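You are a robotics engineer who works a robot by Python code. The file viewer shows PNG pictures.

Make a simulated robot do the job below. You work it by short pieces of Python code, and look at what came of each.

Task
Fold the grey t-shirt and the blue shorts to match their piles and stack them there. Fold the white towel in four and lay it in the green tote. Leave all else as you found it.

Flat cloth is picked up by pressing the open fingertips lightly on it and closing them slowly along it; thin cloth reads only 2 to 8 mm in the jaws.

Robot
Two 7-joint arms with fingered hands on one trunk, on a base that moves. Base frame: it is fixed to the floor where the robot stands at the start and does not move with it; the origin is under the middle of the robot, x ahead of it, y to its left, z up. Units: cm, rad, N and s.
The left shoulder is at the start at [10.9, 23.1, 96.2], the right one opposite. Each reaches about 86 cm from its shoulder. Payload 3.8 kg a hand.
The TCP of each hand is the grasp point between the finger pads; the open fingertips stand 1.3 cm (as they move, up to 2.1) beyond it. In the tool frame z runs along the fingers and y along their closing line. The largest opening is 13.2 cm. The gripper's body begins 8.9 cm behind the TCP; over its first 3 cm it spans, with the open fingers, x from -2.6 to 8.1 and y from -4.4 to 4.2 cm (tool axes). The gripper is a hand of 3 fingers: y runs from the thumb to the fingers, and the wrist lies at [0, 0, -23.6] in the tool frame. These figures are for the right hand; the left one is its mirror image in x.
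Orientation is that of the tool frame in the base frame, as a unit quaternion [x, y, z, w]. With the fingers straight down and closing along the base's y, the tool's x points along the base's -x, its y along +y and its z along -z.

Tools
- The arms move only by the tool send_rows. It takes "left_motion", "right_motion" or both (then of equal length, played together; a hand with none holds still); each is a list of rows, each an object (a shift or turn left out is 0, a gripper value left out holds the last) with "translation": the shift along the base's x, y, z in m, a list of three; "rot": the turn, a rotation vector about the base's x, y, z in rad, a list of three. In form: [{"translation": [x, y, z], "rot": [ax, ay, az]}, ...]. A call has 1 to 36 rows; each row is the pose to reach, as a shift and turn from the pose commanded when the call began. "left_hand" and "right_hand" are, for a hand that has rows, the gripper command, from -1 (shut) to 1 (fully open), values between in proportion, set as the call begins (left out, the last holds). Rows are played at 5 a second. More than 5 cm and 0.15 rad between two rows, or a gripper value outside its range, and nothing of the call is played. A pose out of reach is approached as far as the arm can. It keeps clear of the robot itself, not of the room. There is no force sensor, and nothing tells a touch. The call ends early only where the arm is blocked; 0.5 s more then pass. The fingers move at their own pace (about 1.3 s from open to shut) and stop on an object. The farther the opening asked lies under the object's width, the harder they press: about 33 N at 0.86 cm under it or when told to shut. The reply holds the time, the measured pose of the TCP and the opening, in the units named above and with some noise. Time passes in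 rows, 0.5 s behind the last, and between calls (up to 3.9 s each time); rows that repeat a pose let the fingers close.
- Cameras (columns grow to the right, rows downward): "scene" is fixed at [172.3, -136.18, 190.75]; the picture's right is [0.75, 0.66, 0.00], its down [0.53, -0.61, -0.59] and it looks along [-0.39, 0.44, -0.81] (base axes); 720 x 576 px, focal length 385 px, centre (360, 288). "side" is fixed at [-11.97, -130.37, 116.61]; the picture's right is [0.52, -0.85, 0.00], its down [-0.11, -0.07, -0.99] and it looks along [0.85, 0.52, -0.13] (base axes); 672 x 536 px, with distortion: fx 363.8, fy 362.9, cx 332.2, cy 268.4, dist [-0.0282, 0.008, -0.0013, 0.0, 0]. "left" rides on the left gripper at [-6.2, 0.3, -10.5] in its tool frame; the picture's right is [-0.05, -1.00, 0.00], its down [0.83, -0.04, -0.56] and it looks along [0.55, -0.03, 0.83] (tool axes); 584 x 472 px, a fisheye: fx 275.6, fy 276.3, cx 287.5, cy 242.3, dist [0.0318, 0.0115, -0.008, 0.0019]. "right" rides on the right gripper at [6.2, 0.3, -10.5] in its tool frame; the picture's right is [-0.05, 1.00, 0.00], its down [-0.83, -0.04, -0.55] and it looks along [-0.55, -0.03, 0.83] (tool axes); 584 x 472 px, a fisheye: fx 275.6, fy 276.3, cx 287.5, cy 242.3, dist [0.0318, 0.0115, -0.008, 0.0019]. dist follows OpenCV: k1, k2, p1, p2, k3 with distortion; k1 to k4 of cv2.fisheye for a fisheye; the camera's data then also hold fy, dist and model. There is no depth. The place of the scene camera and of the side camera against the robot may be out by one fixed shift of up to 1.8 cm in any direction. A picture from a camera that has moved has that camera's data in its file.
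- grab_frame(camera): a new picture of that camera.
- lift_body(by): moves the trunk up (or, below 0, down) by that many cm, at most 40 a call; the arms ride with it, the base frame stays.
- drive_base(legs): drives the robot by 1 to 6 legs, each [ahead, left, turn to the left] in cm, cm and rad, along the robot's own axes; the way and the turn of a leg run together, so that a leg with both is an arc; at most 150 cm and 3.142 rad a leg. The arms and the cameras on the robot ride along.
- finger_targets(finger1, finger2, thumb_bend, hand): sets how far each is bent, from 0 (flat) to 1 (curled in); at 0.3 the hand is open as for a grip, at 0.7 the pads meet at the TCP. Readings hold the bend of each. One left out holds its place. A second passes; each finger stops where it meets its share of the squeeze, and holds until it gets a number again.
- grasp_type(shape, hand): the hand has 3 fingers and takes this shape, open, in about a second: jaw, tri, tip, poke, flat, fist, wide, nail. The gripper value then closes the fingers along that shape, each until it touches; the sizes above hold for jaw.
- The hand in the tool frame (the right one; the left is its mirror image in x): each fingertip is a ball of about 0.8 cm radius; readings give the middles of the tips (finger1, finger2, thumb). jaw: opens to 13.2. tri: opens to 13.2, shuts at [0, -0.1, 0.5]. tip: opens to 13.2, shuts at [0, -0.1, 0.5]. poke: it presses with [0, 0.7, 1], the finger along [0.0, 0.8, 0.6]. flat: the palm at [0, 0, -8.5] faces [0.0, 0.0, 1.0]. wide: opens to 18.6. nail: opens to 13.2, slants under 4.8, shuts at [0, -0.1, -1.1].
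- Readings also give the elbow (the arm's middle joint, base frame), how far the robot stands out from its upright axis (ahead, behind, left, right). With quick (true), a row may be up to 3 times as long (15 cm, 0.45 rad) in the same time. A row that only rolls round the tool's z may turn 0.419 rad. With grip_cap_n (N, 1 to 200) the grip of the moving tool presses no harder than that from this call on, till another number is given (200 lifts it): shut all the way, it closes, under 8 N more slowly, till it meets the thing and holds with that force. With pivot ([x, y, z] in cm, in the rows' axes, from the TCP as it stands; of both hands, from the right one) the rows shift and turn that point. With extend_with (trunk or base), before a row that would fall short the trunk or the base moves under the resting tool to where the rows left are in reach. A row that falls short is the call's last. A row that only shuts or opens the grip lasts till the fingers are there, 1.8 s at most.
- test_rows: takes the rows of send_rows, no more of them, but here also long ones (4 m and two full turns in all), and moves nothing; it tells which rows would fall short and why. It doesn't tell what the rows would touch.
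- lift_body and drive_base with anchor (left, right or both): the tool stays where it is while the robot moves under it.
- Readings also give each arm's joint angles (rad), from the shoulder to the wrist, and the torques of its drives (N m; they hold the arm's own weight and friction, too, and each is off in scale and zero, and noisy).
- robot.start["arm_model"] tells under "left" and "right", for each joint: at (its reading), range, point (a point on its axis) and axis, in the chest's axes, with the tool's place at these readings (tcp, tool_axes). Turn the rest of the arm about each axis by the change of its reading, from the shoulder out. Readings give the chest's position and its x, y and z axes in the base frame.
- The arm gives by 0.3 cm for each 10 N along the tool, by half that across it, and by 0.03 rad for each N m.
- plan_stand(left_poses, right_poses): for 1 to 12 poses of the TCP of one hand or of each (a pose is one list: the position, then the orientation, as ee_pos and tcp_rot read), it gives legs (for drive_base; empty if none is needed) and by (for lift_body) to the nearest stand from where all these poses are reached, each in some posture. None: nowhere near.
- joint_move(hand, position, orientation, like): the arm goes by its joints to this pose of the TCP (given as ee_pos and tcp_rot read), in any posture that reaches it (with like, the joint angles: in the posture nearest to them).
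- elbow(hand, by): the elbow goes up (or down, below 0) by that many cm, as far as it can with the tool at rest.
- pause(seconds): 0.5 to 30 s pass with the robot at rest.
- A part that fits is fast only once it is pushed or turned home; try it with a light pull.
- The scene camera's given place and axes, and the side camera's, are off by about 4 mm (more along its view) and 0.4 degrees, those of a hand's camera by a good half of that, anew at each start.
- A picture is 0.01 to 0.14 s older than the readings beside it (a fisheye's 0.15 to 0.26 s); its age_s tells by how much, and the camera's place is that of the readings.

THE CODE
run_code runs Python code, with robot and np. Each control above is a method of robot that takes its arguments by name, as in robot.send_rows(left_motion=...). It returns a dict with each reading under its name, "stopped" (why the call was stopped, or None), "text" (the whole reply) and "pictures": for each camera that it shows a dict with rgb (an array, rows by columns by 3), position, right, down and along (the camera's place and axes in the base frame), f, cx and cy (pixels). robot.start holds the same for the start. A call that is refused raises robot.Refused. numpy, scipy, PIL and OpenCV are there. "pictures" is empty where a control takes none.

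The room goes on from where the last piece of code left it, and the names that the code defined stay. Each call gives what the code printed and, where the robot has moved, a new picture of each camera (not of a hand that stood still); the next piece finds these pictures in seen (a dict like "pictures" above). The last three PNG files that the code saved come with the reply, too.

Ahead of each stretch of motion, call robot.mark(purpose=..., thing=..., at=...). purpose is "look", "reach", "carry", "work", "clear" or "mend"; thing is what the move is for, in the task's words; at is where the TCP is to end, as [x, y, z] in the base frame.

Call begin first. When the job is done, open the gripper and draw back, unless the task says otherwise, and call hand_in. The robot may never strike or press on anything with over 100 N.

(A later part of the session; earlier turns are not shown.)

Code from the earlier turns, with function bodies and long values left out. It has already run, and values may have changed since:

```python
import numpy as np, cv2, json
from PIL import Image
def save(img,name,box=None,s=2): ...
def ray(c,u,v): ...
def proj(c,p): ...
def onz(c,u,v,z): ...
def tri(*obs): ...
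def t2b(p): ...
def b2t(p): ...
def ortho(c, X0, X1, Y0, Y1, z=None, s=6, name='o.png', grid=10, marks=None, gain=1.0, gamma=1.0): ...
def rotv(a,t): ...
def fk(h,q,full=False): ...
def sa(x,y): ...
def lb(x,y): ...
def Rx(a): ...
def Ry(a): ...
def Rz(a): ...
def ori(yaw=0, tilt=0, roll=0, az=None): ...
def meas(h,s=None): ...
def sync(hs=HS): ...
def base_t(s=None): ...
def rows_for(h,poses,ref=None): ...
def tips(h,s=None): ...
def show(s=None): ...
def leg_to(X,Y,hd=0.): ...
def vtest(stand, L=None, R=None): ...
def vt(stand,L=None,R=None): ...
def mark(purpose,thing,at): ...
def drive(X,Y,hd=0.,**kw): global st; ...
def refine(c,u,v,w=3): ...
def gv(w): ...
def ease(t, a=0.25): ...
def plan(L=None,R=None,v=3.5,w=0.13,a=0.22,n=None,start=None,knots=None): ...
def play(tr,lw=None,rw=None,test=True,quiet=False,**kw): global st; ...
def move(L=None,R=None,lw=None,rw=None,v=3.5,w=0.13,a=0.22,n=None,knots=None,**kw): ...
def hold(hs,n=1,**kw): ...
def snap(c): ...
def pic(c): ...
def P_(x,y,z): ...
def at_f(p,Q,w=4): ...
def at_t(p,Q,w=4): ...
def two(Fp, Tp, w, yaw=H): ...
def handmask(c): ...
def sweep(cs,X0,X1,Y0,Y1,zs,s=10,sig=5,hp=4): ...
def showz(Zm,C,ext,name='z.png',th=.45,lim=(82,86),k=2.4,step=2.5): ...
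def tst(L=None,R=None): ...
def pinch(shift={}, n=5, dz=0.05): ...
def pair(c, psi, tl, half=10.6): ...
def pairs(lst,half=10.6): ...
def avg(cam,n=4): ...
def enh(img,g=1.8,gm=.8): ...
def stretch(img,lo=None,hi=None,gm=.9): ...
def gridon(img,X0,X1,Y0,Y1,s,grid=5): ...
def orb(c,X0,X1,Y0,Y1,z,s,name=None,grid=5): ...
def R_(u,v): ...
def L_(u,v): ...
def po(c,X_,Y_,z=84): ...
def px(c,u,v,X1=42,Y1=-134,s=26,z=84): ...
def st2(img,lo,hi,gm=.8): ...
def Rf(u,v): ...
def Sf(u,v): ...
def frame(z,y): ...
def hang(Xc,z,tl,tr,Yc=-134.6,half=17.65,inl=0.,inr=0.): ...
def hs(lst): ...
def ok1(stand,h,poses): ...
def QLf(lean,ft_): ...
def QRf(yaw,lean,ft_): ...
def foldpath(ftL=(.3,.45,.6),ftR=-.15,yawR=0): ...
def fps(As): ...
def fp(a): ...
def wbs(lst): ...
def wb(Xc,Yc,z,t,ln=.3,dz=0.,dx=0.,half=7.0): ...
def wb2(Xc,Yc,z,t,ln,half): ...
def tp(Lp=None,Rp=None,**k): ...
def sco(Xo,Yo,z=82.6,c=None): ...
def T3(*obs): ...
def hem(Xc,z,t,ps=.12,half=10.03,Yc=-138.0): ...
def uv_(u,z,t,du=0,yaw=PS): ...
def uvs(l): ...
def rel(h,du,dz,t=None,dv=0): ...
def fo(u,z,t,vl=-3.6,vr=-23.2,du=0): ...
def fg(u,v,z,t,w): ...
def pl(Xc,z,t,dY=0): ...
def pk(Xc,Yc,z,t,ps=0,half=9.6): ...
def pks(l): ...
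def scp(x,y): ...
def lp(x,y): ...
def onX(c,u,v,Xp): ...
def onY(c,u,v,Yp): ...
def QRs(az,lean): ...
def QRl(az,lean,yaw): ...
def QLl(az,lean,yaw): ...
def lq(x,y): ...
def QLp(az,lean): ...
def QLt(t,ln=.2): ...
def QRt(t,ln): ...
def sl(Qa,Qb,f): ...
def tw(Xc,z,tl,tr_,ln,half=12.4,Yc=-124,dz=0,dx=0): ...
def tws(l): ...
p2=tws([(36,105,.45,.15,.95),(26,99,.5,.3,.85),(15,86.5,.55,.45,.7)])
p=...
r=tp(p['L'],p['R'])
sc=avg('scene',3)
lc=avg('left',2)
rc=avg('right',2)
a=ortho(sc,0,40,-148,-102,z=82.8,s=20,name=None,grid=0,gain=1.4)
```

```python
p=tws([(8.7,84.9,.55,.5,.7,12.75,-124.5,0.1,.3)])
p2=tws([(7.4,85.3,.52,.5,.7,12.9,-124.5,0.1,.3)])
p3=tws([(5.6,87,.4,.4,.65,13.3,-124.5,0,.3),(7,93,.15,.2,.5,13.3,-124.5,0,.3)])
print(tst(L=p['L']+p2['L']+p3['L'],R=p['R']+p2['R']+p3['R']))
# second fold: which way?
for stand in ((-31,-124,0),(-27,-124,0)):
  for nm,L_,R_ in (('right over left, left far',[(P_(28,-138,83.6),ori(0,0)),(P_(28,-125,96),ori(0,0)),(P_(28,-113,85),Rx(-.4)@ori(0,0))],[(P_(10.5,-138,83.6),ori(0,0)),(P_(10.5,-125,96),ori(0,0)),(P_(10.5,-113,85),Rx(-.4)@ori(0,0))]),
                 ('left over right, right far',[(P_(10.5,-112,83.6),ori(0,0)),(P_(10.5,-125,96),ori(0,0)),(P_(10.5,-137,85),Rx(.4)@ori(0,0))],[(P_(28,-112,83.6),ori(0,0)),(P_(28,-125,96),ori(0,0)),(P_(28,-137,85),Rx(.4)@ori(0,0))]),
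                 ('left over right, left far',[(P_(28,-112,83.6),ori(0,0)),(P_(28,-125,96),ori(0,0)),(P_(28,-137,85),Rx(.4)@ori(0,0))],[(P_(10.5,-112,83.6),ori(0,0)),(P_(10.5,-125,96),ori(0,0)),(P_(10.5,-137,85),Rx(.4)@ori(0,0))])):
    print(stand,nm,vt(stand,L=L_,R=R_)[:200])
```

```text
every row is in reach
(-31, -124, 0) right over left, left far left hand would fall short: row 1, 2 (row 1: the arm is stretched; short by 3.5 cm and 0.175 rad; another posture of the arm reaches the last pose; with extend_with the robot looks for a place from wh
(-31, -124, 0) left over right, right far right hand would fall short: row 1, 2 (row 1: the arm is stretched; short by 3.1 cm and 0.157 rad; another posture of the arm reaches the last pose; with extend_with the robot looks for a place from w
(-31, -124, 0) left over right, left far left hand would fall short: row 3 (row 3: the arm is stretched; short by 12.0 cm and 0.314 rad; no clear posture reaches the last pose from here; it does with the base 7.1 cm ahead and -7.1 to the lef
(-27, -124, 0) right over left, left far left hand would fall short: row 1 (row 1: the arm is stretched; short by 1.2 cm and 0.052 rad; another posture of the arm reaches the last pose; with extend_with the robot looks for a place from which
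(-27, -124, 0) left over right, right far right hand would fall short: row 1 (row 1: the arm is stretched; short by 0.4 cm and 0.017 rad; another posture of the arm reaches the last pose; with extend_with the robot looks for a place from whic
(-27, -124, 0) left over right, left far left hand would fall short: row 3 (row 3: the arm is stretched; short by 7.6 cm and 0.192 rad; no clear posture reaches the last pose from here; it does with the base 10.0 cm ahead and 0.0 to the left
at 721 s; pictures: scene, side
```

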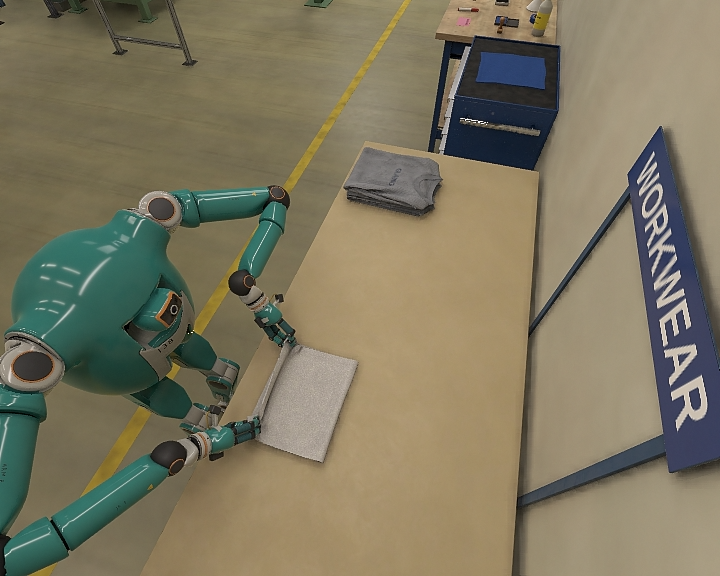

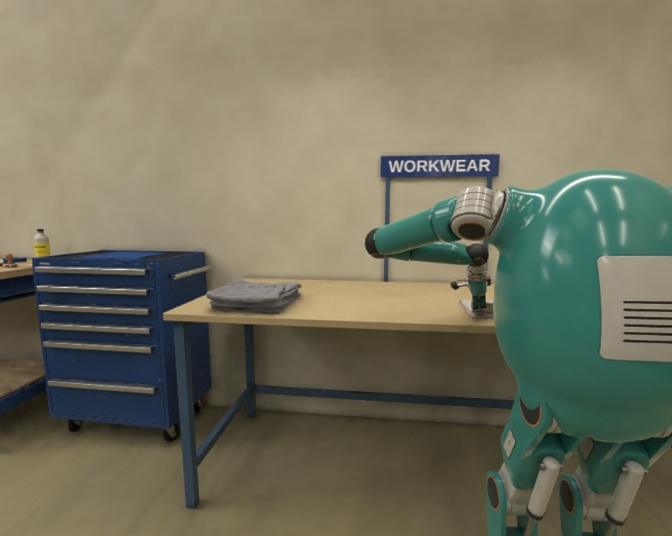

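```python
move(**p,n=3,quiet=True)
mark('clear','white towel',(7,-138,93))
move(**p2,n=3,lw=2.5,rw=2.5,quiet=True)
# rise and go on to the right side edge: left hand far, right hand near, thumbs outside
Lp=[p3['L'][0],(P_(8,-112,94),ori(1.3,.15,az=0)),(P_(16,-124,96),ori(.6,.1,az=0)),(P_(21.5,-134.5,93),ori(0,.05,az=0))]
Rp=[p3['R'][0],(P_(5.5,-138.5,92),Rx(.45)@ori(-1.2,0)),(P_(4.5,-137,94),Rx(.2)@ori(-.5,0)),(P_(4,-134.5,93),ori(0,0))]
r=tp(Lp,Rp); print(r); assert 'every row' in r[1]
mark('reach','white towel',(10.5,-138,84))
move(L=Lp,R=Rp,lw=5,rw=5)
drive(-24.5,-127.5)
sc=avg('scene',3); lc=avg('left',3); rc=avg('right',3)
a=ortho(lc,0,36,-146,-106,z=82.8,s=22,name=None,grid=0,gain=1.1); b=ortho(rc,0,36,-146,-106,z=82.8,s=22,name=None,grid=0,gain=1.1)
Image.fromarray(np.hstack([gridon(a,0,36,-146,-106,22,2),gridon(b,0,36,-146,-106,22,2)])).save('a.png')
```

```text
(19, 'every row is in reach')
t 727.6 stopped None base [ -31.16 -124.13    0.03] chest z 116.61
  left p [  21.26 -134.5    93.03] err [-0.24  0.    0.03] rerr 0.001 w 4.92 tipz [92.48 92.54 92.62] 
     q [ 1.81  0.14 -1.27  0.9  -1.64  1.53 -0.48] tau [18.05  4.97  5.54  0.    0.01  0.04 -0.13] elb [   3.62 -109.59  117.51]
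  right p [   4.02 -134.43   93.02] err [0.02 0.07 0.02] rerr 0.002 w 4.99 tipz [92.63 92.56 92.64] 
     q [ 1.73  1.02 -1.44  2.23  1.6  -1.38  0.03] tau [11.72  3.99  6.64  0.95 -0.13  0.   -0.03] elb [   2.07 -163.91  122.19]
t 728.9 stopped None base [ -24.53 -127.32    0.01] chest z 116.78
  left p [  27.76 -139.07   92.98] err [0. 0. 0.] rerr 0.000 w 4.92 tipz [92.42 92.49 92.57] 
     q [ 1.81  0.14 -1.27  0.9  -1.64  1.53 -0.48] tau [18.18  5.85  5.47  0.16 -0.05  0.07 -0.09] elb [  10.8  -113.31  117.12]
  right p [  10.41 -138.71   92.96] err [0. 0. 0.] rerr 0.000 w 4.99 tipz [92.57 92.51 92.57] 
     q [ 1.73  1.02 -1.44  2.23  1.6  -1.38  0.03] tau [12.05  4.59  7.92  2.07 -0.08 -0.05 -0.1 ] elb [   7.03 -167.43  122.15]
at 729 s; pictures: scene, right, left, side, a.png
```

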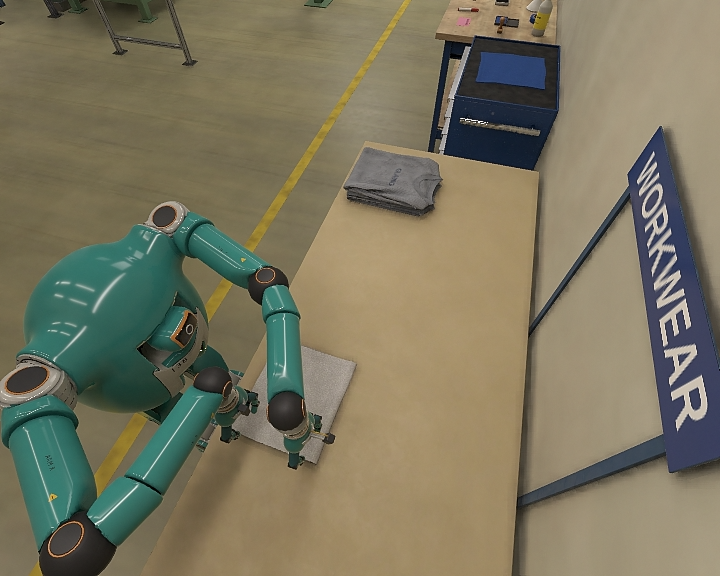

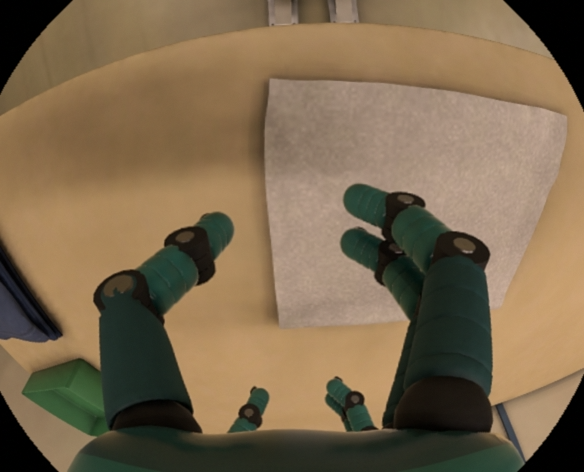

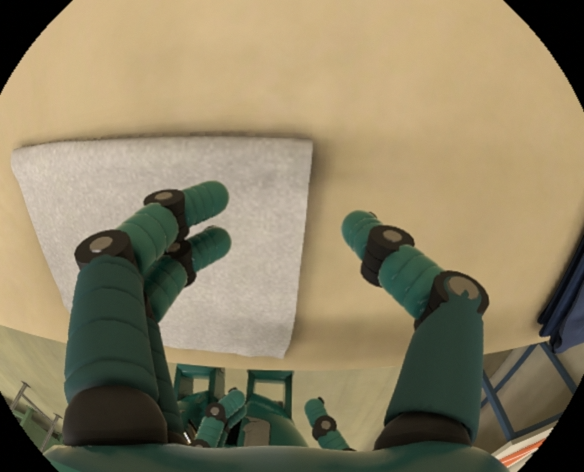

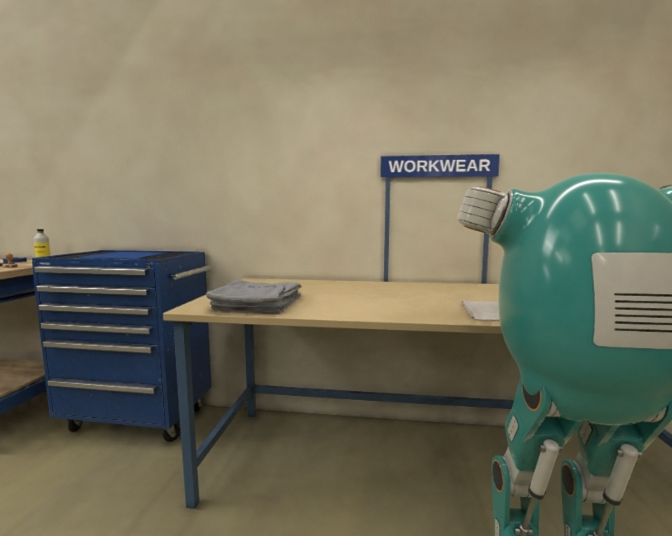

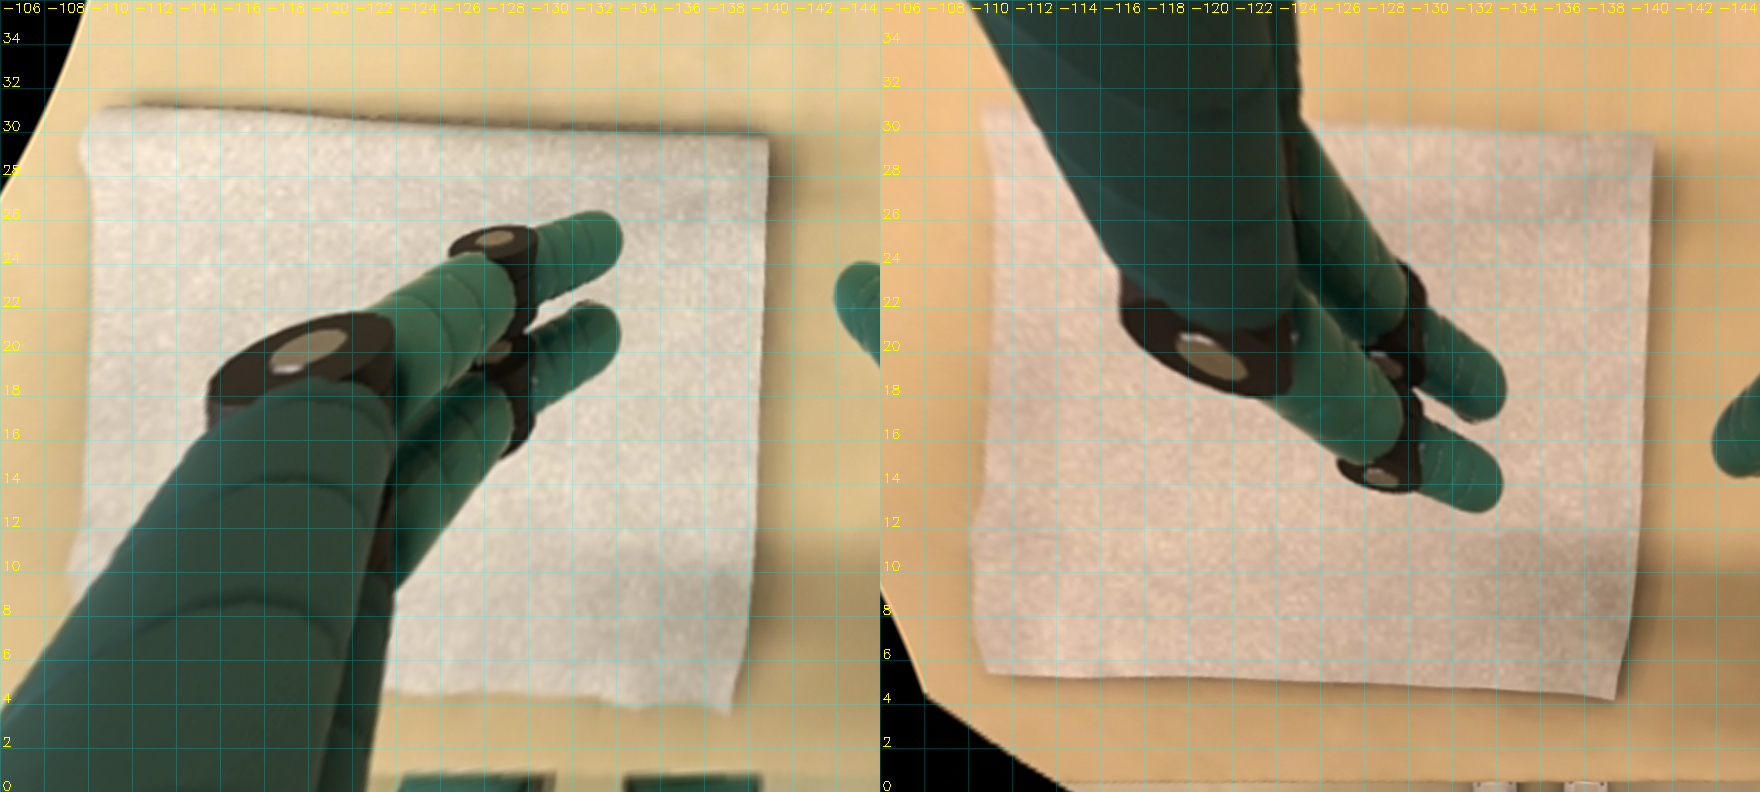

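```python
rc=avg('right',6); sd=avg('side',10); sc=avg('scene',8)
b=ortho(rc,0,20,-144,-106,z=82.8,s=40,name=None,grid=0).astype(float).mean(2)
b=cv2.GaussianBlur(b,(0,0),sigmaX=25,sigmaY=4)
b=np.clip((b-np.percentile(b[200:600,300:1200],1))/(np.percentile(b[200:600,300:1200],99.5)-np.percentile(b[200:600,300:1200],1)),0,1)*255
Image.fromarray(gridon(np.stack([b]*3,-1).astype(np.uint8),0,20,-144,-106,40,2)).save('a.png')
save(st2(sd['rgb'],60,210,1.0),'b.png',box=(455,292,505,328),s=22)
save(st2(rc['rgb'],40,200,1.0),'c.png',box=(240,60,320,180),s=8)
```

```text
at 729 s; pictures: a.png, b.png, c.png
```

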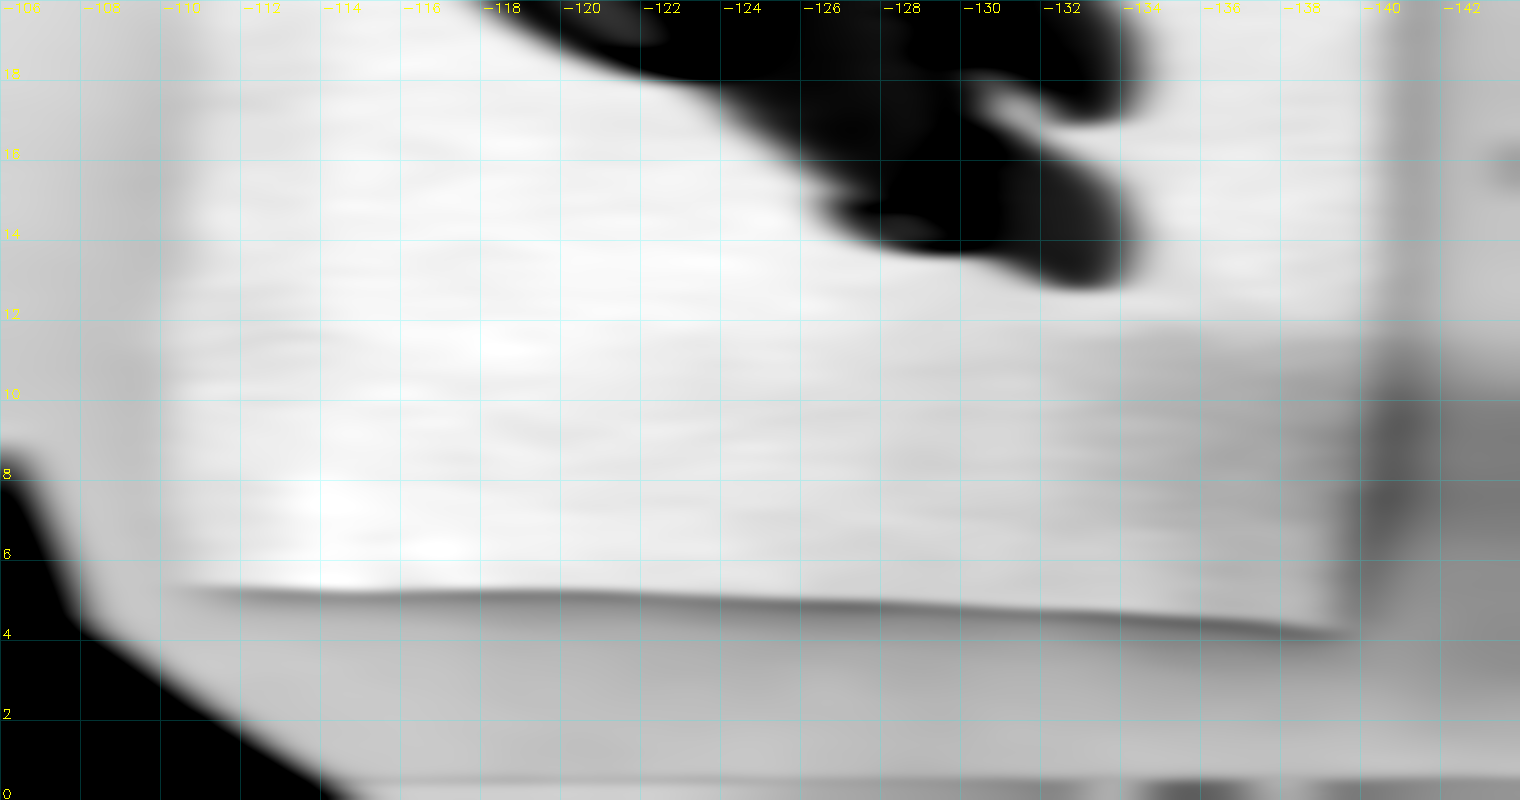

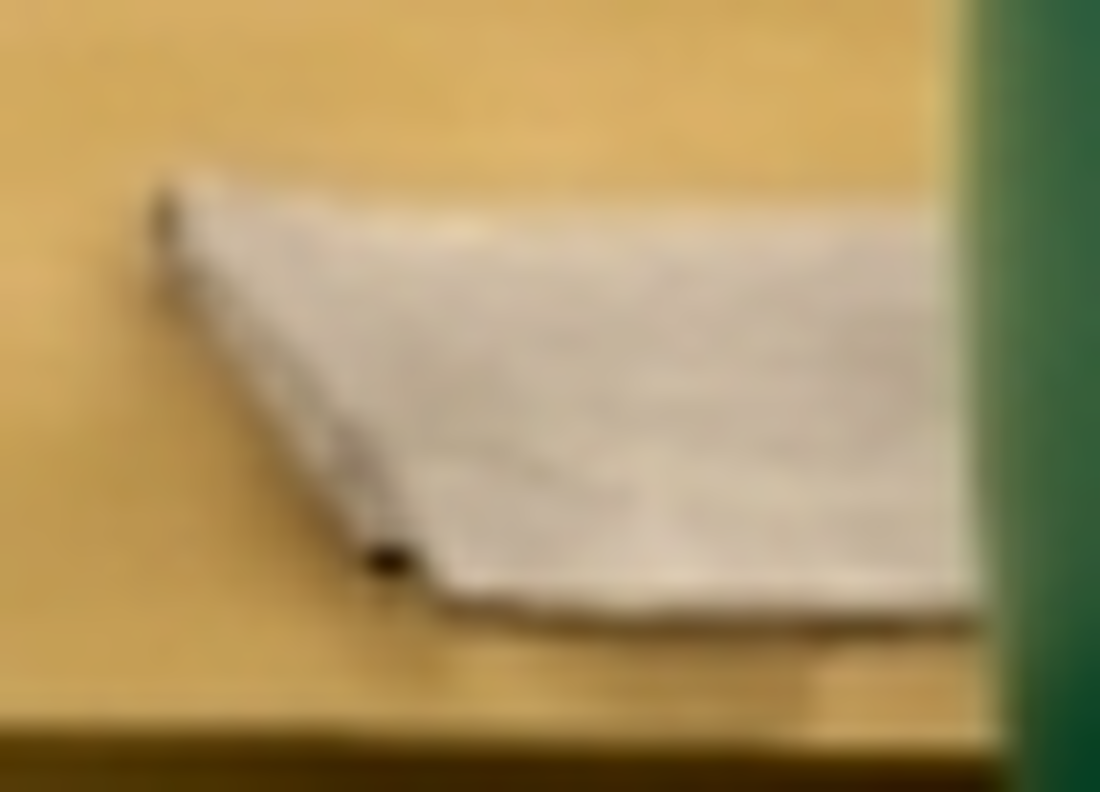

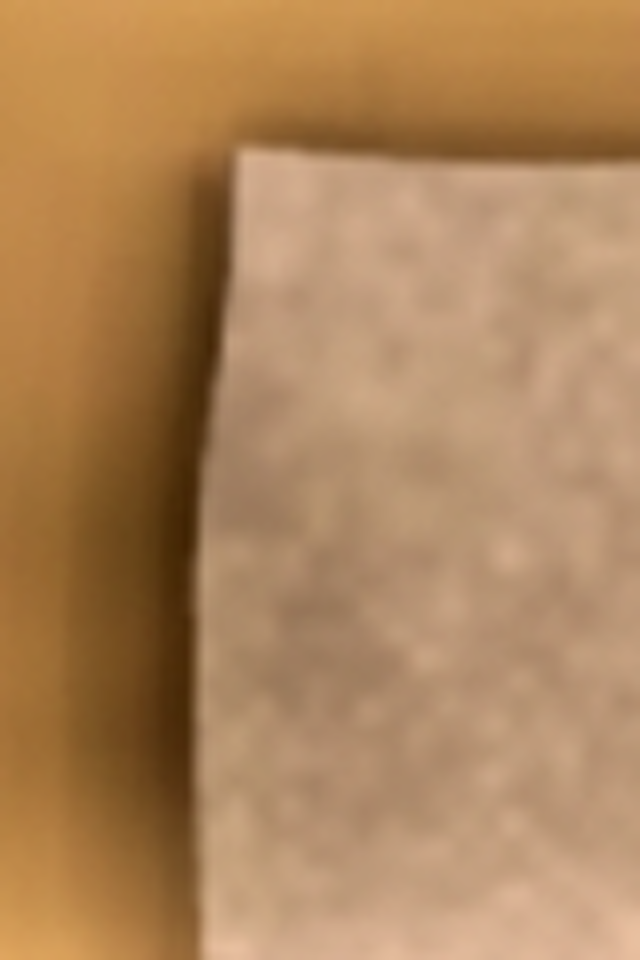

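```python
mark('mend','white towel',(27.4,-125.5,84))
Qs_=ori(-.03,0)
move(L=[(P_(25,-127,89),Qs_),(P_(24.4,-125.5,83.95),Qs_)],lw=12,v=2.6)
print(tips('left'))
save(st2(pic('left')['rgb'],20,220,1.0),'a.png',s=2)
```

```text
t 731.4 stopped None base [ -24.5  -127.33    0.01] chest z 116.73
  left p [  24.32 -125.38   83.94] err [-0.08  0.12 -0.01] rerr 0.007 w 11.95 tipz [83.45 83.45 83.49] 
     q [ 1.54  0.54 -1.34  1.45 -1.72  1.43 -0.38] tau [16.28  3.91  5.81  0.1  -0.07  0.05 -0.1 ] elb [ 11.47 -98.97 112.05]
  right p [  10.44 -138.54   93.04] err [0.03 0.17 0.08] rerr 0.002 w 4.99 tipz [92.65 92.59 92.66] 
     q [ 1.73  1.02 -1.44  2.23  1.6  -1.38  0.03] tau [10.5   3.93  6.92  0.53 -0.15  0.02 -0.06] elb [   7.21 -167.75  122.03]
[[  25.68 -118.62   83.45]
 [  23.38 -118.52   83.45]
 [  24.18 -132.43   83.49]]
at 731 s; pictures: scene, left, side, a.png
```

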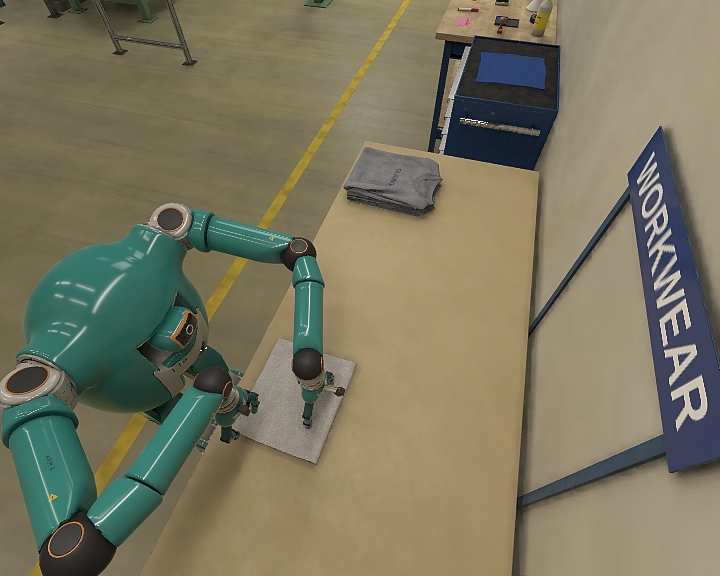

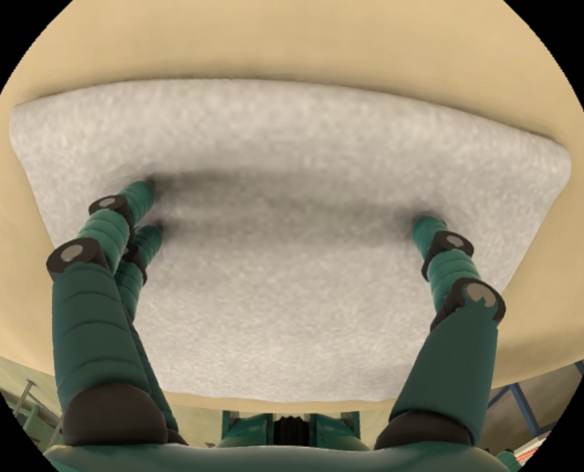

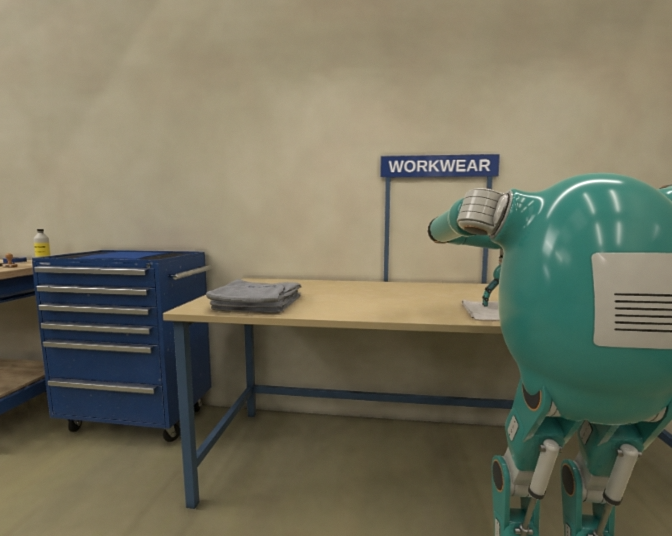

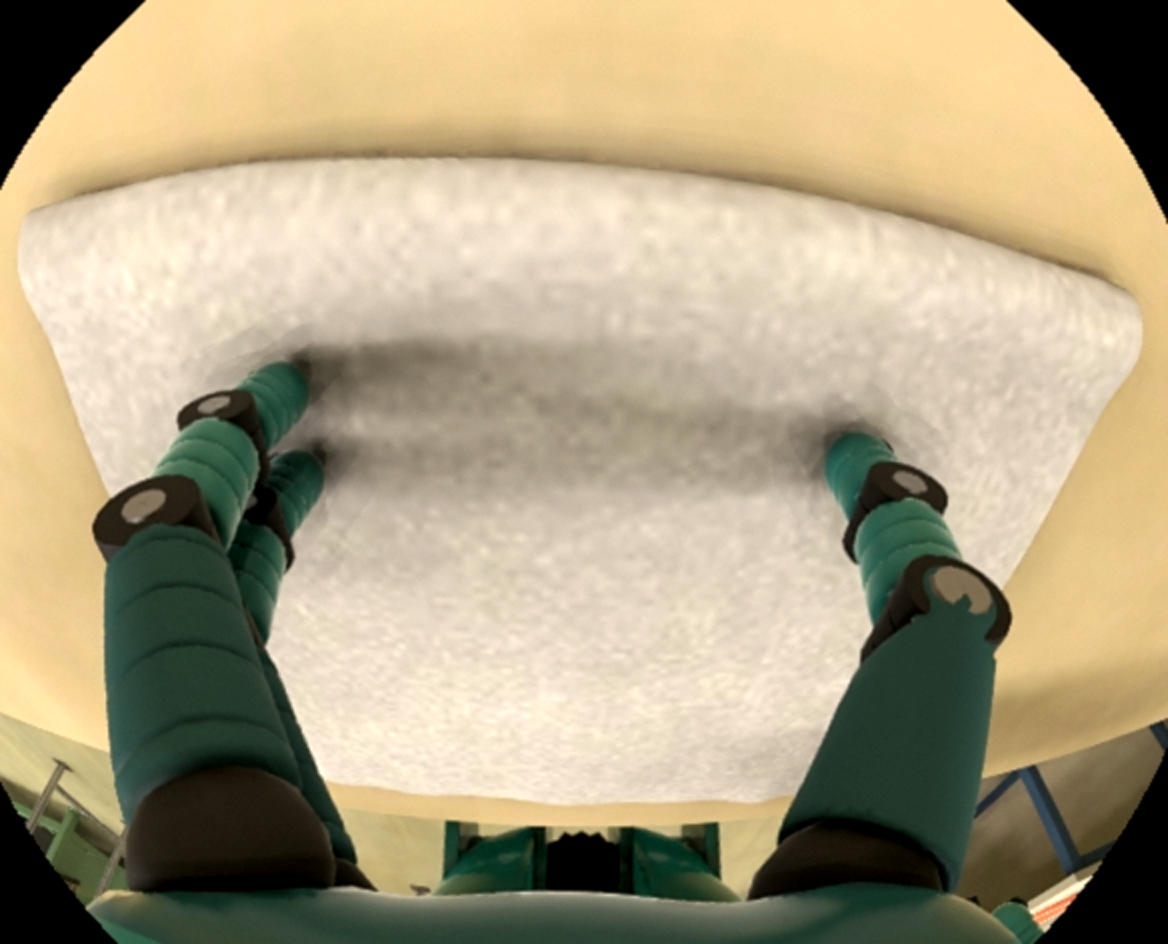

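```python
move(L=[(P_(25.0,-125.5,83.84),ori(-.025,0)),(P_(27.3,-125.5,83.84),ori(0,0))],n=6)
lc=pic('left'); rc=snap('right'); sd=avg('side',6)
a=ortho(lc,0,36,-146,-106,z=82.8,s=22,name=None,grid=0,gain=1.1); b=ortho(rc,0,36,-146,-106,z=82.8,s=22,name=None,grid=0,gain=1.1)
Image.fromarray(np.hstack([gridon(a,0,36,-146,-106,22,2),gridon(b,0,36,-146,-106,22,2)])).save('a.png')
save(st2(sd['rgb'],60,210,1.0),'b.png',box=(455,292,505,328),s=22)
save(st2(rc['rgb'],40,200,1.0),'c.png',box=(240,60,320,180),s=8)
```

```text
t 733.0 stopped None base [ -24.5  -127.33    0.01] chest z 116.72
  left p [  27.02 -125.52   83.98] err [-0.28 -0.02  0.14] rerr 0.007 w 12.02 tipz [83.51 83.52 83.58] 
     q [ 1.56  0.49 -1.34  1.3  -1.7   1.43 -0.46] tau [16.09  4.72  5.26  0.27 -0.4  -0.23 -0.08] elb [  11.65 -100.76  112.22]
  right p [  10.42 -138.53   93.03] err [0.01 0.18 0.07] rerr 0.002 w 4.99 tipz [92.64 92.58 92.65] 
     q [ 1.73  1.02 -1.44  2.23  1.6  -1.38  0.03] tau [11.51  4.4   7.17  0.8  -0.13  0.04 -0.03] elb [   7.59 -167.75  122.25]
at 733 s; pictures: scene, left, side, a.png, b.png, c.png
```

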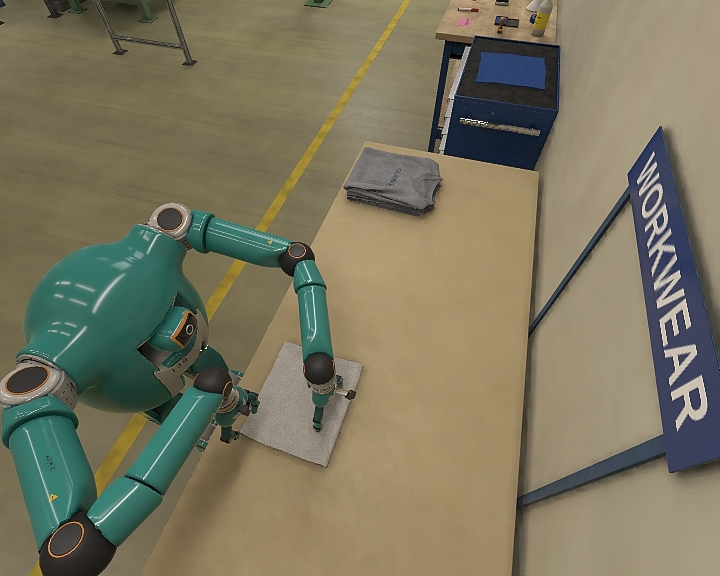

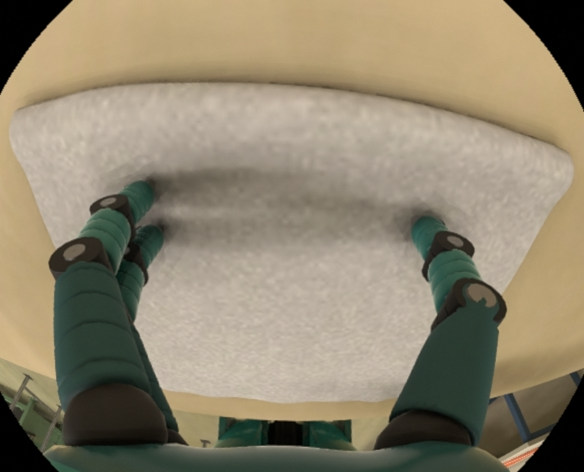

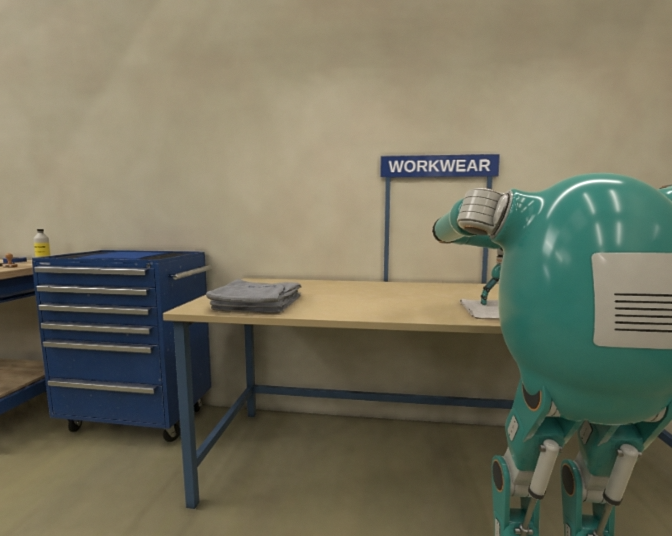

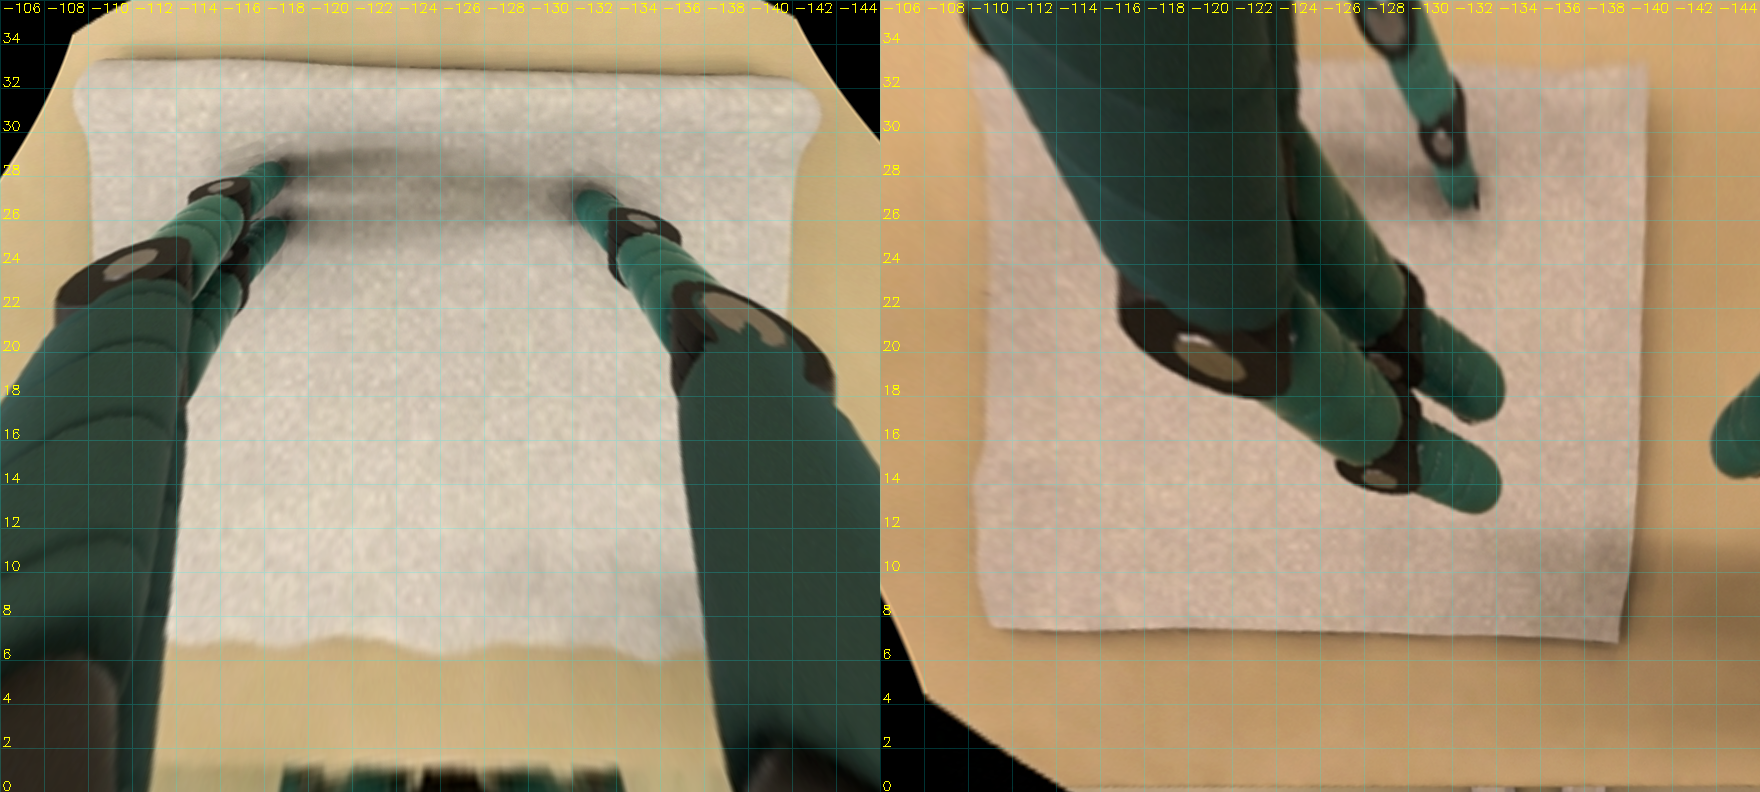

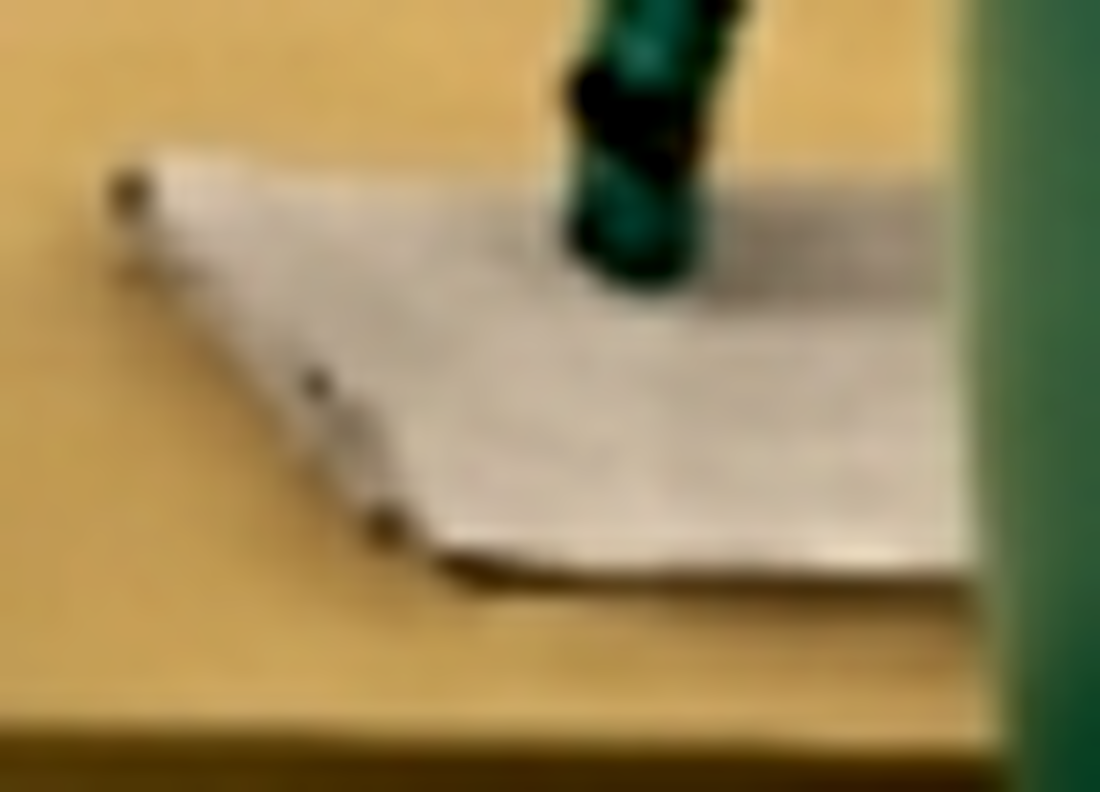

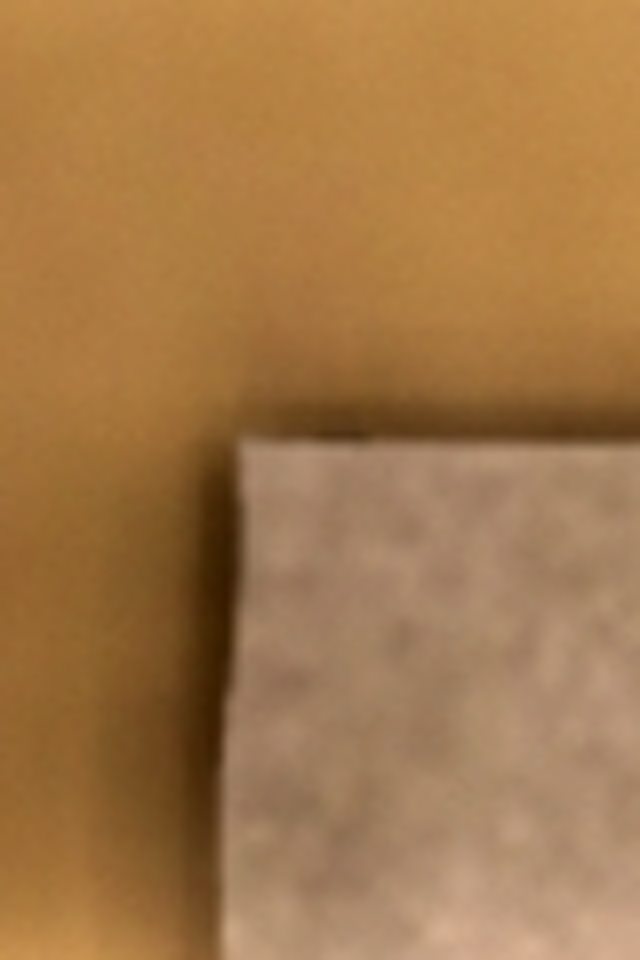

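```python
def sg(Xp,Yt,z,ln,w,yaw=-.03): return at_t((Xp,Yt,z),Rz(yaw)@Rx(ln)@ori(0,0),w)
gl=sg(29.2,-142.1,82.98,.055,6); gr=sg(12.6,-141.6,82.98,.055,6)
Lp=[(P_(27.4,-125.8,87.5),ori(0,0)),(P_(28.8,-135.5,89),gl[1]),gl]
Rp=[(P_(11,-138.5,92),ori(0,0)),(P_(12.3,-137.9,89),gr[1]),gr]
r=tp(Lp,Rp); print(r); assert 'every row' in r[1]
mark('reach','white towel',gr[0])
move(L=Lp[:1],R=Rp[:1],n=2,quiet=True)
move(L=Lp[1:],R=Rp[1:],lw=6,rw=6,v=2.5)
print(tips('left'),tips('right'))
a=st2(pic('left')['rgb'],20,220,1.0)[70:330,130:450]; b=st2(pic('right')['rgb'],20,220,1.0)[70:330,130:450]
save(np.hstack([a,b]),'a.png',s=3)
```

```text
(8, 'every row is in reach')
t 736.1 stopped None base [ -24.5  -127.33    0.01] chest z 116.74
  left p [  29.16 -138.14   83.82] err [-0.16  0.09  0.2 ] rerr 0.004 w 6.01 tipz [83.56 83.46 83.24] 
     q [ 1.72 -0.09 -1.35  0.42 -1.66  1.45 -0.75] tau [16.1   4.43  1.78 -0.35 -0.33 -0.21 -0.15] elb [   7.81 -119.58  112.8 ]
  right p [  12.62 -137.65   83.79] err [-0.1   0.08  0.17] rerr 0.002 w 5.93 tipz [83.46 83.51 83.15] 
     q [ 1.54  0.93 -1.52  2.09  1.38 -1.24 -0.03] tau [10.06  4.59  5.56  2.45 -0.04 -0.17 -0.03] elb [   8.2  -167.06  116.25]
[[  30.49 -134.33   83.56]
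 [  28.12 -134.24   83.46]
 [  29.06 -142.02   83.24]] [[  11.56 -133.79   83.46]
 [  13.92 -133.81   83.51]
 [  12.46 -141.51   83.15]]
at 736 s; pictures: scene, right, left, side, a.png
```

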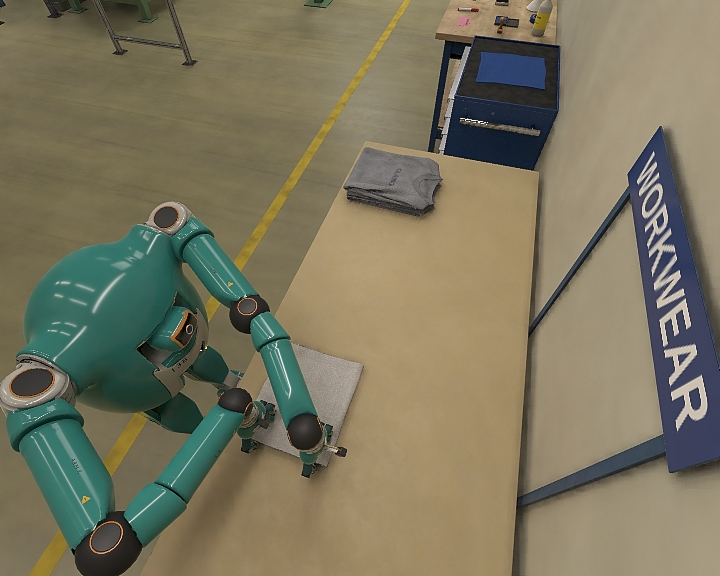

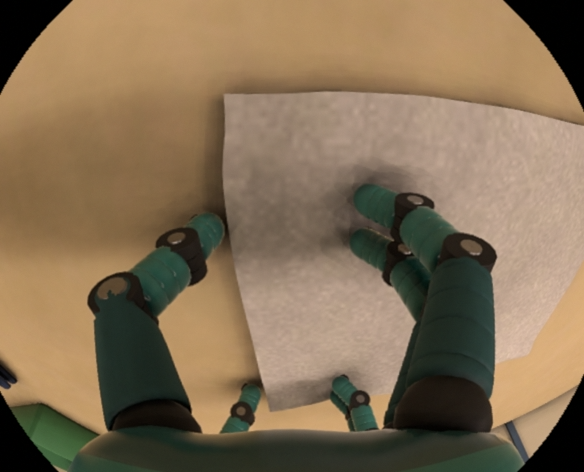

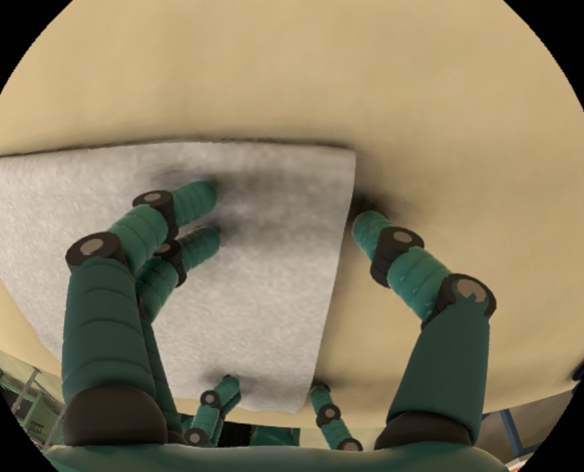

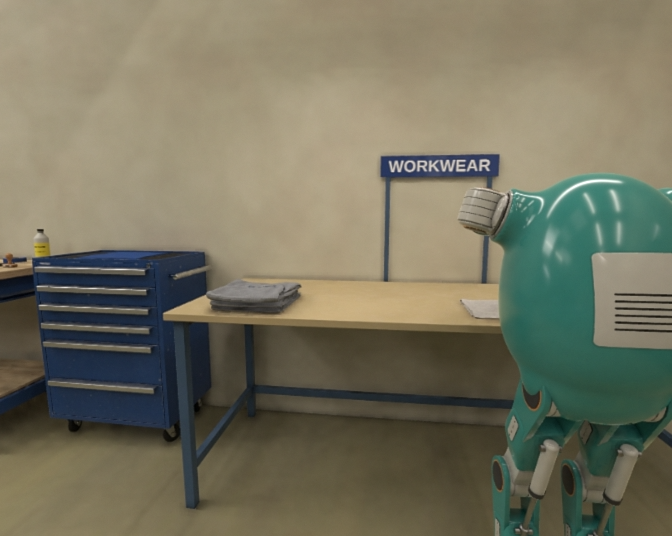

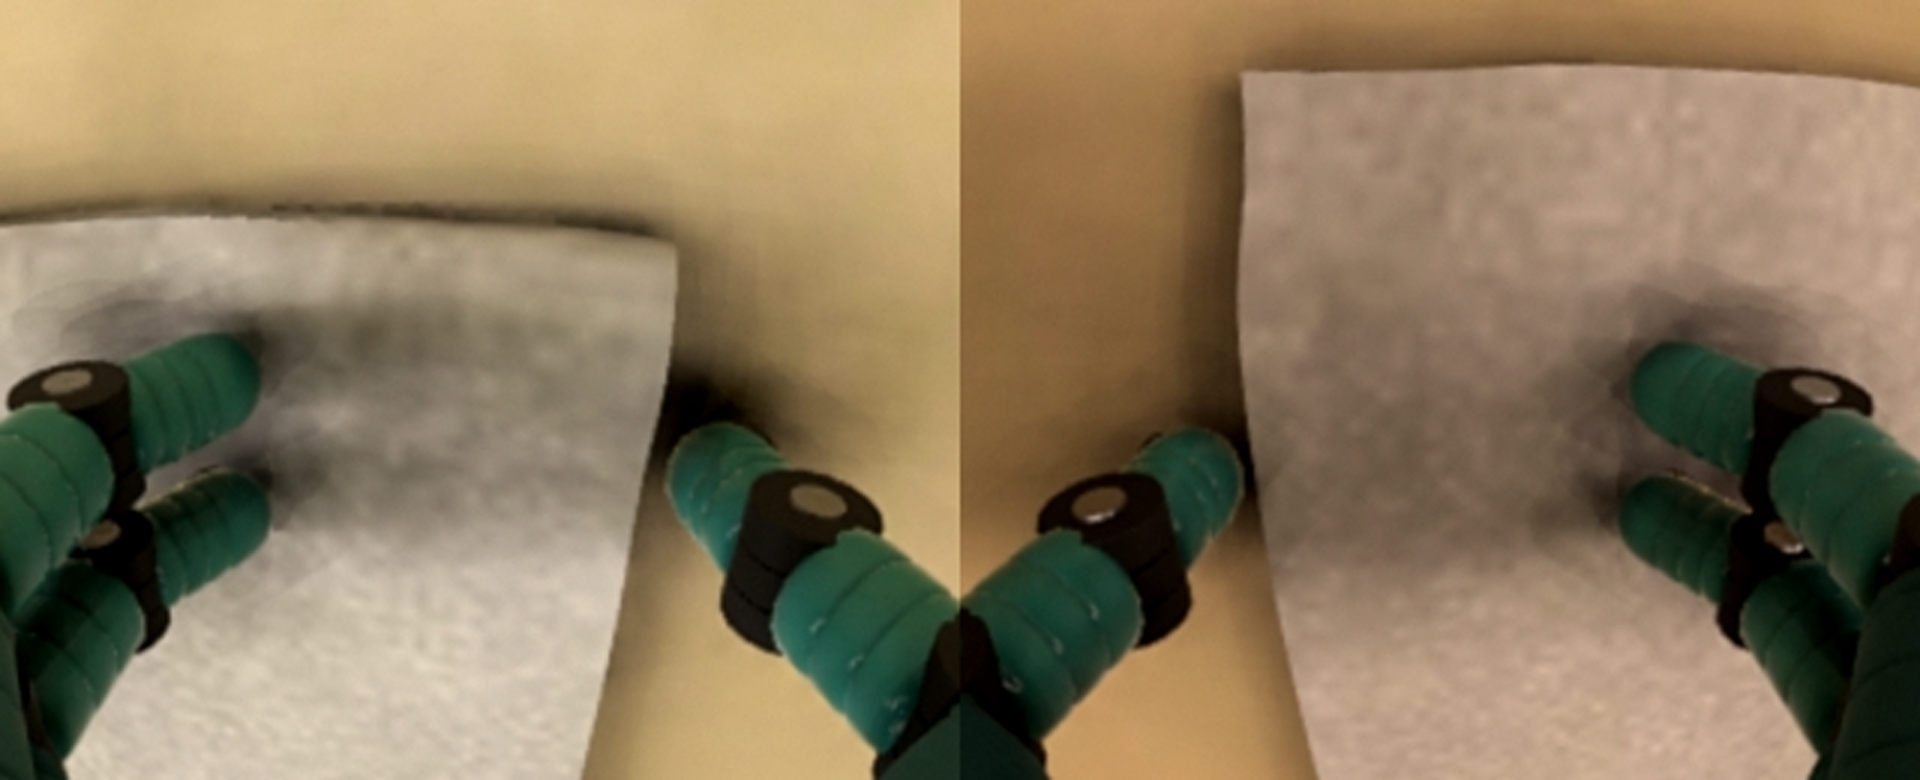

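```python
import inspect
show()
```

```text
t 736.1 stopped None base [ -24.5  -127.33    0.01] chest z 116.74
  left p [  29.16 -138.14   83.82] err [-0.16  0.09  0.2 ] rerr 0.004 w 6.01 tipz [83.56 83.46 83.24] 
     q [ 1.72 -0.09 -1.35  0.42 -1.66  1.45 -0.75] tau [16.1   4.43  1.78 -0.35 -0.33 -0.21 -0.15] elb [   7.81 -119.58  112.8 ]
  right p [  12.62 -137.65   83.79] err [-0.1   0.08  0.17] rerr 0.002 w 5.93 tipz [83.46 83.51 83.15] 
     q [ 1.54  0.93 -1.52  2.09  1.38 -1.24 -0.03] tau [10.06  4.59  5.56  2.45 -0.04 -0.17 -0.03] elb [   8.2  -167.06  116.25]
at 736 s; pictures: none, as the robot has not moved
```

```python
cs=snap('scene'); cl=snap('left'); cr=snap('right'); cd=snap('side')
ortho(cs,-5,85,-175,-95,82.4,s=9,name='a.png')
Image.fromarray(np.hstack([cv2.resize(cl['rgb'],None,fx=1.6,fy=1.6,interpolation=cv2.INTER_CUBIC),cv2.resize(cr['rgb'],None,fx=1.6,fy=1.6,interpolation=cv2.INTER_CUBIC)])).save('b.png')
save(cd['rgb'],'c.png',None,2)
print(tips('left'),tips('right'))
```

```text
[[  30.49 -134.33   83.56]
 [  28.12 -134.24   83.46]
 [  29.06 -142.02   83.24]] [[  11.56 -133.79   83.46]
 [  13.92 -133.81   83.51]
 [  12.46 -141.51   83.15]]
at 736 s; pictures: a.png, b.png, c.png
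```

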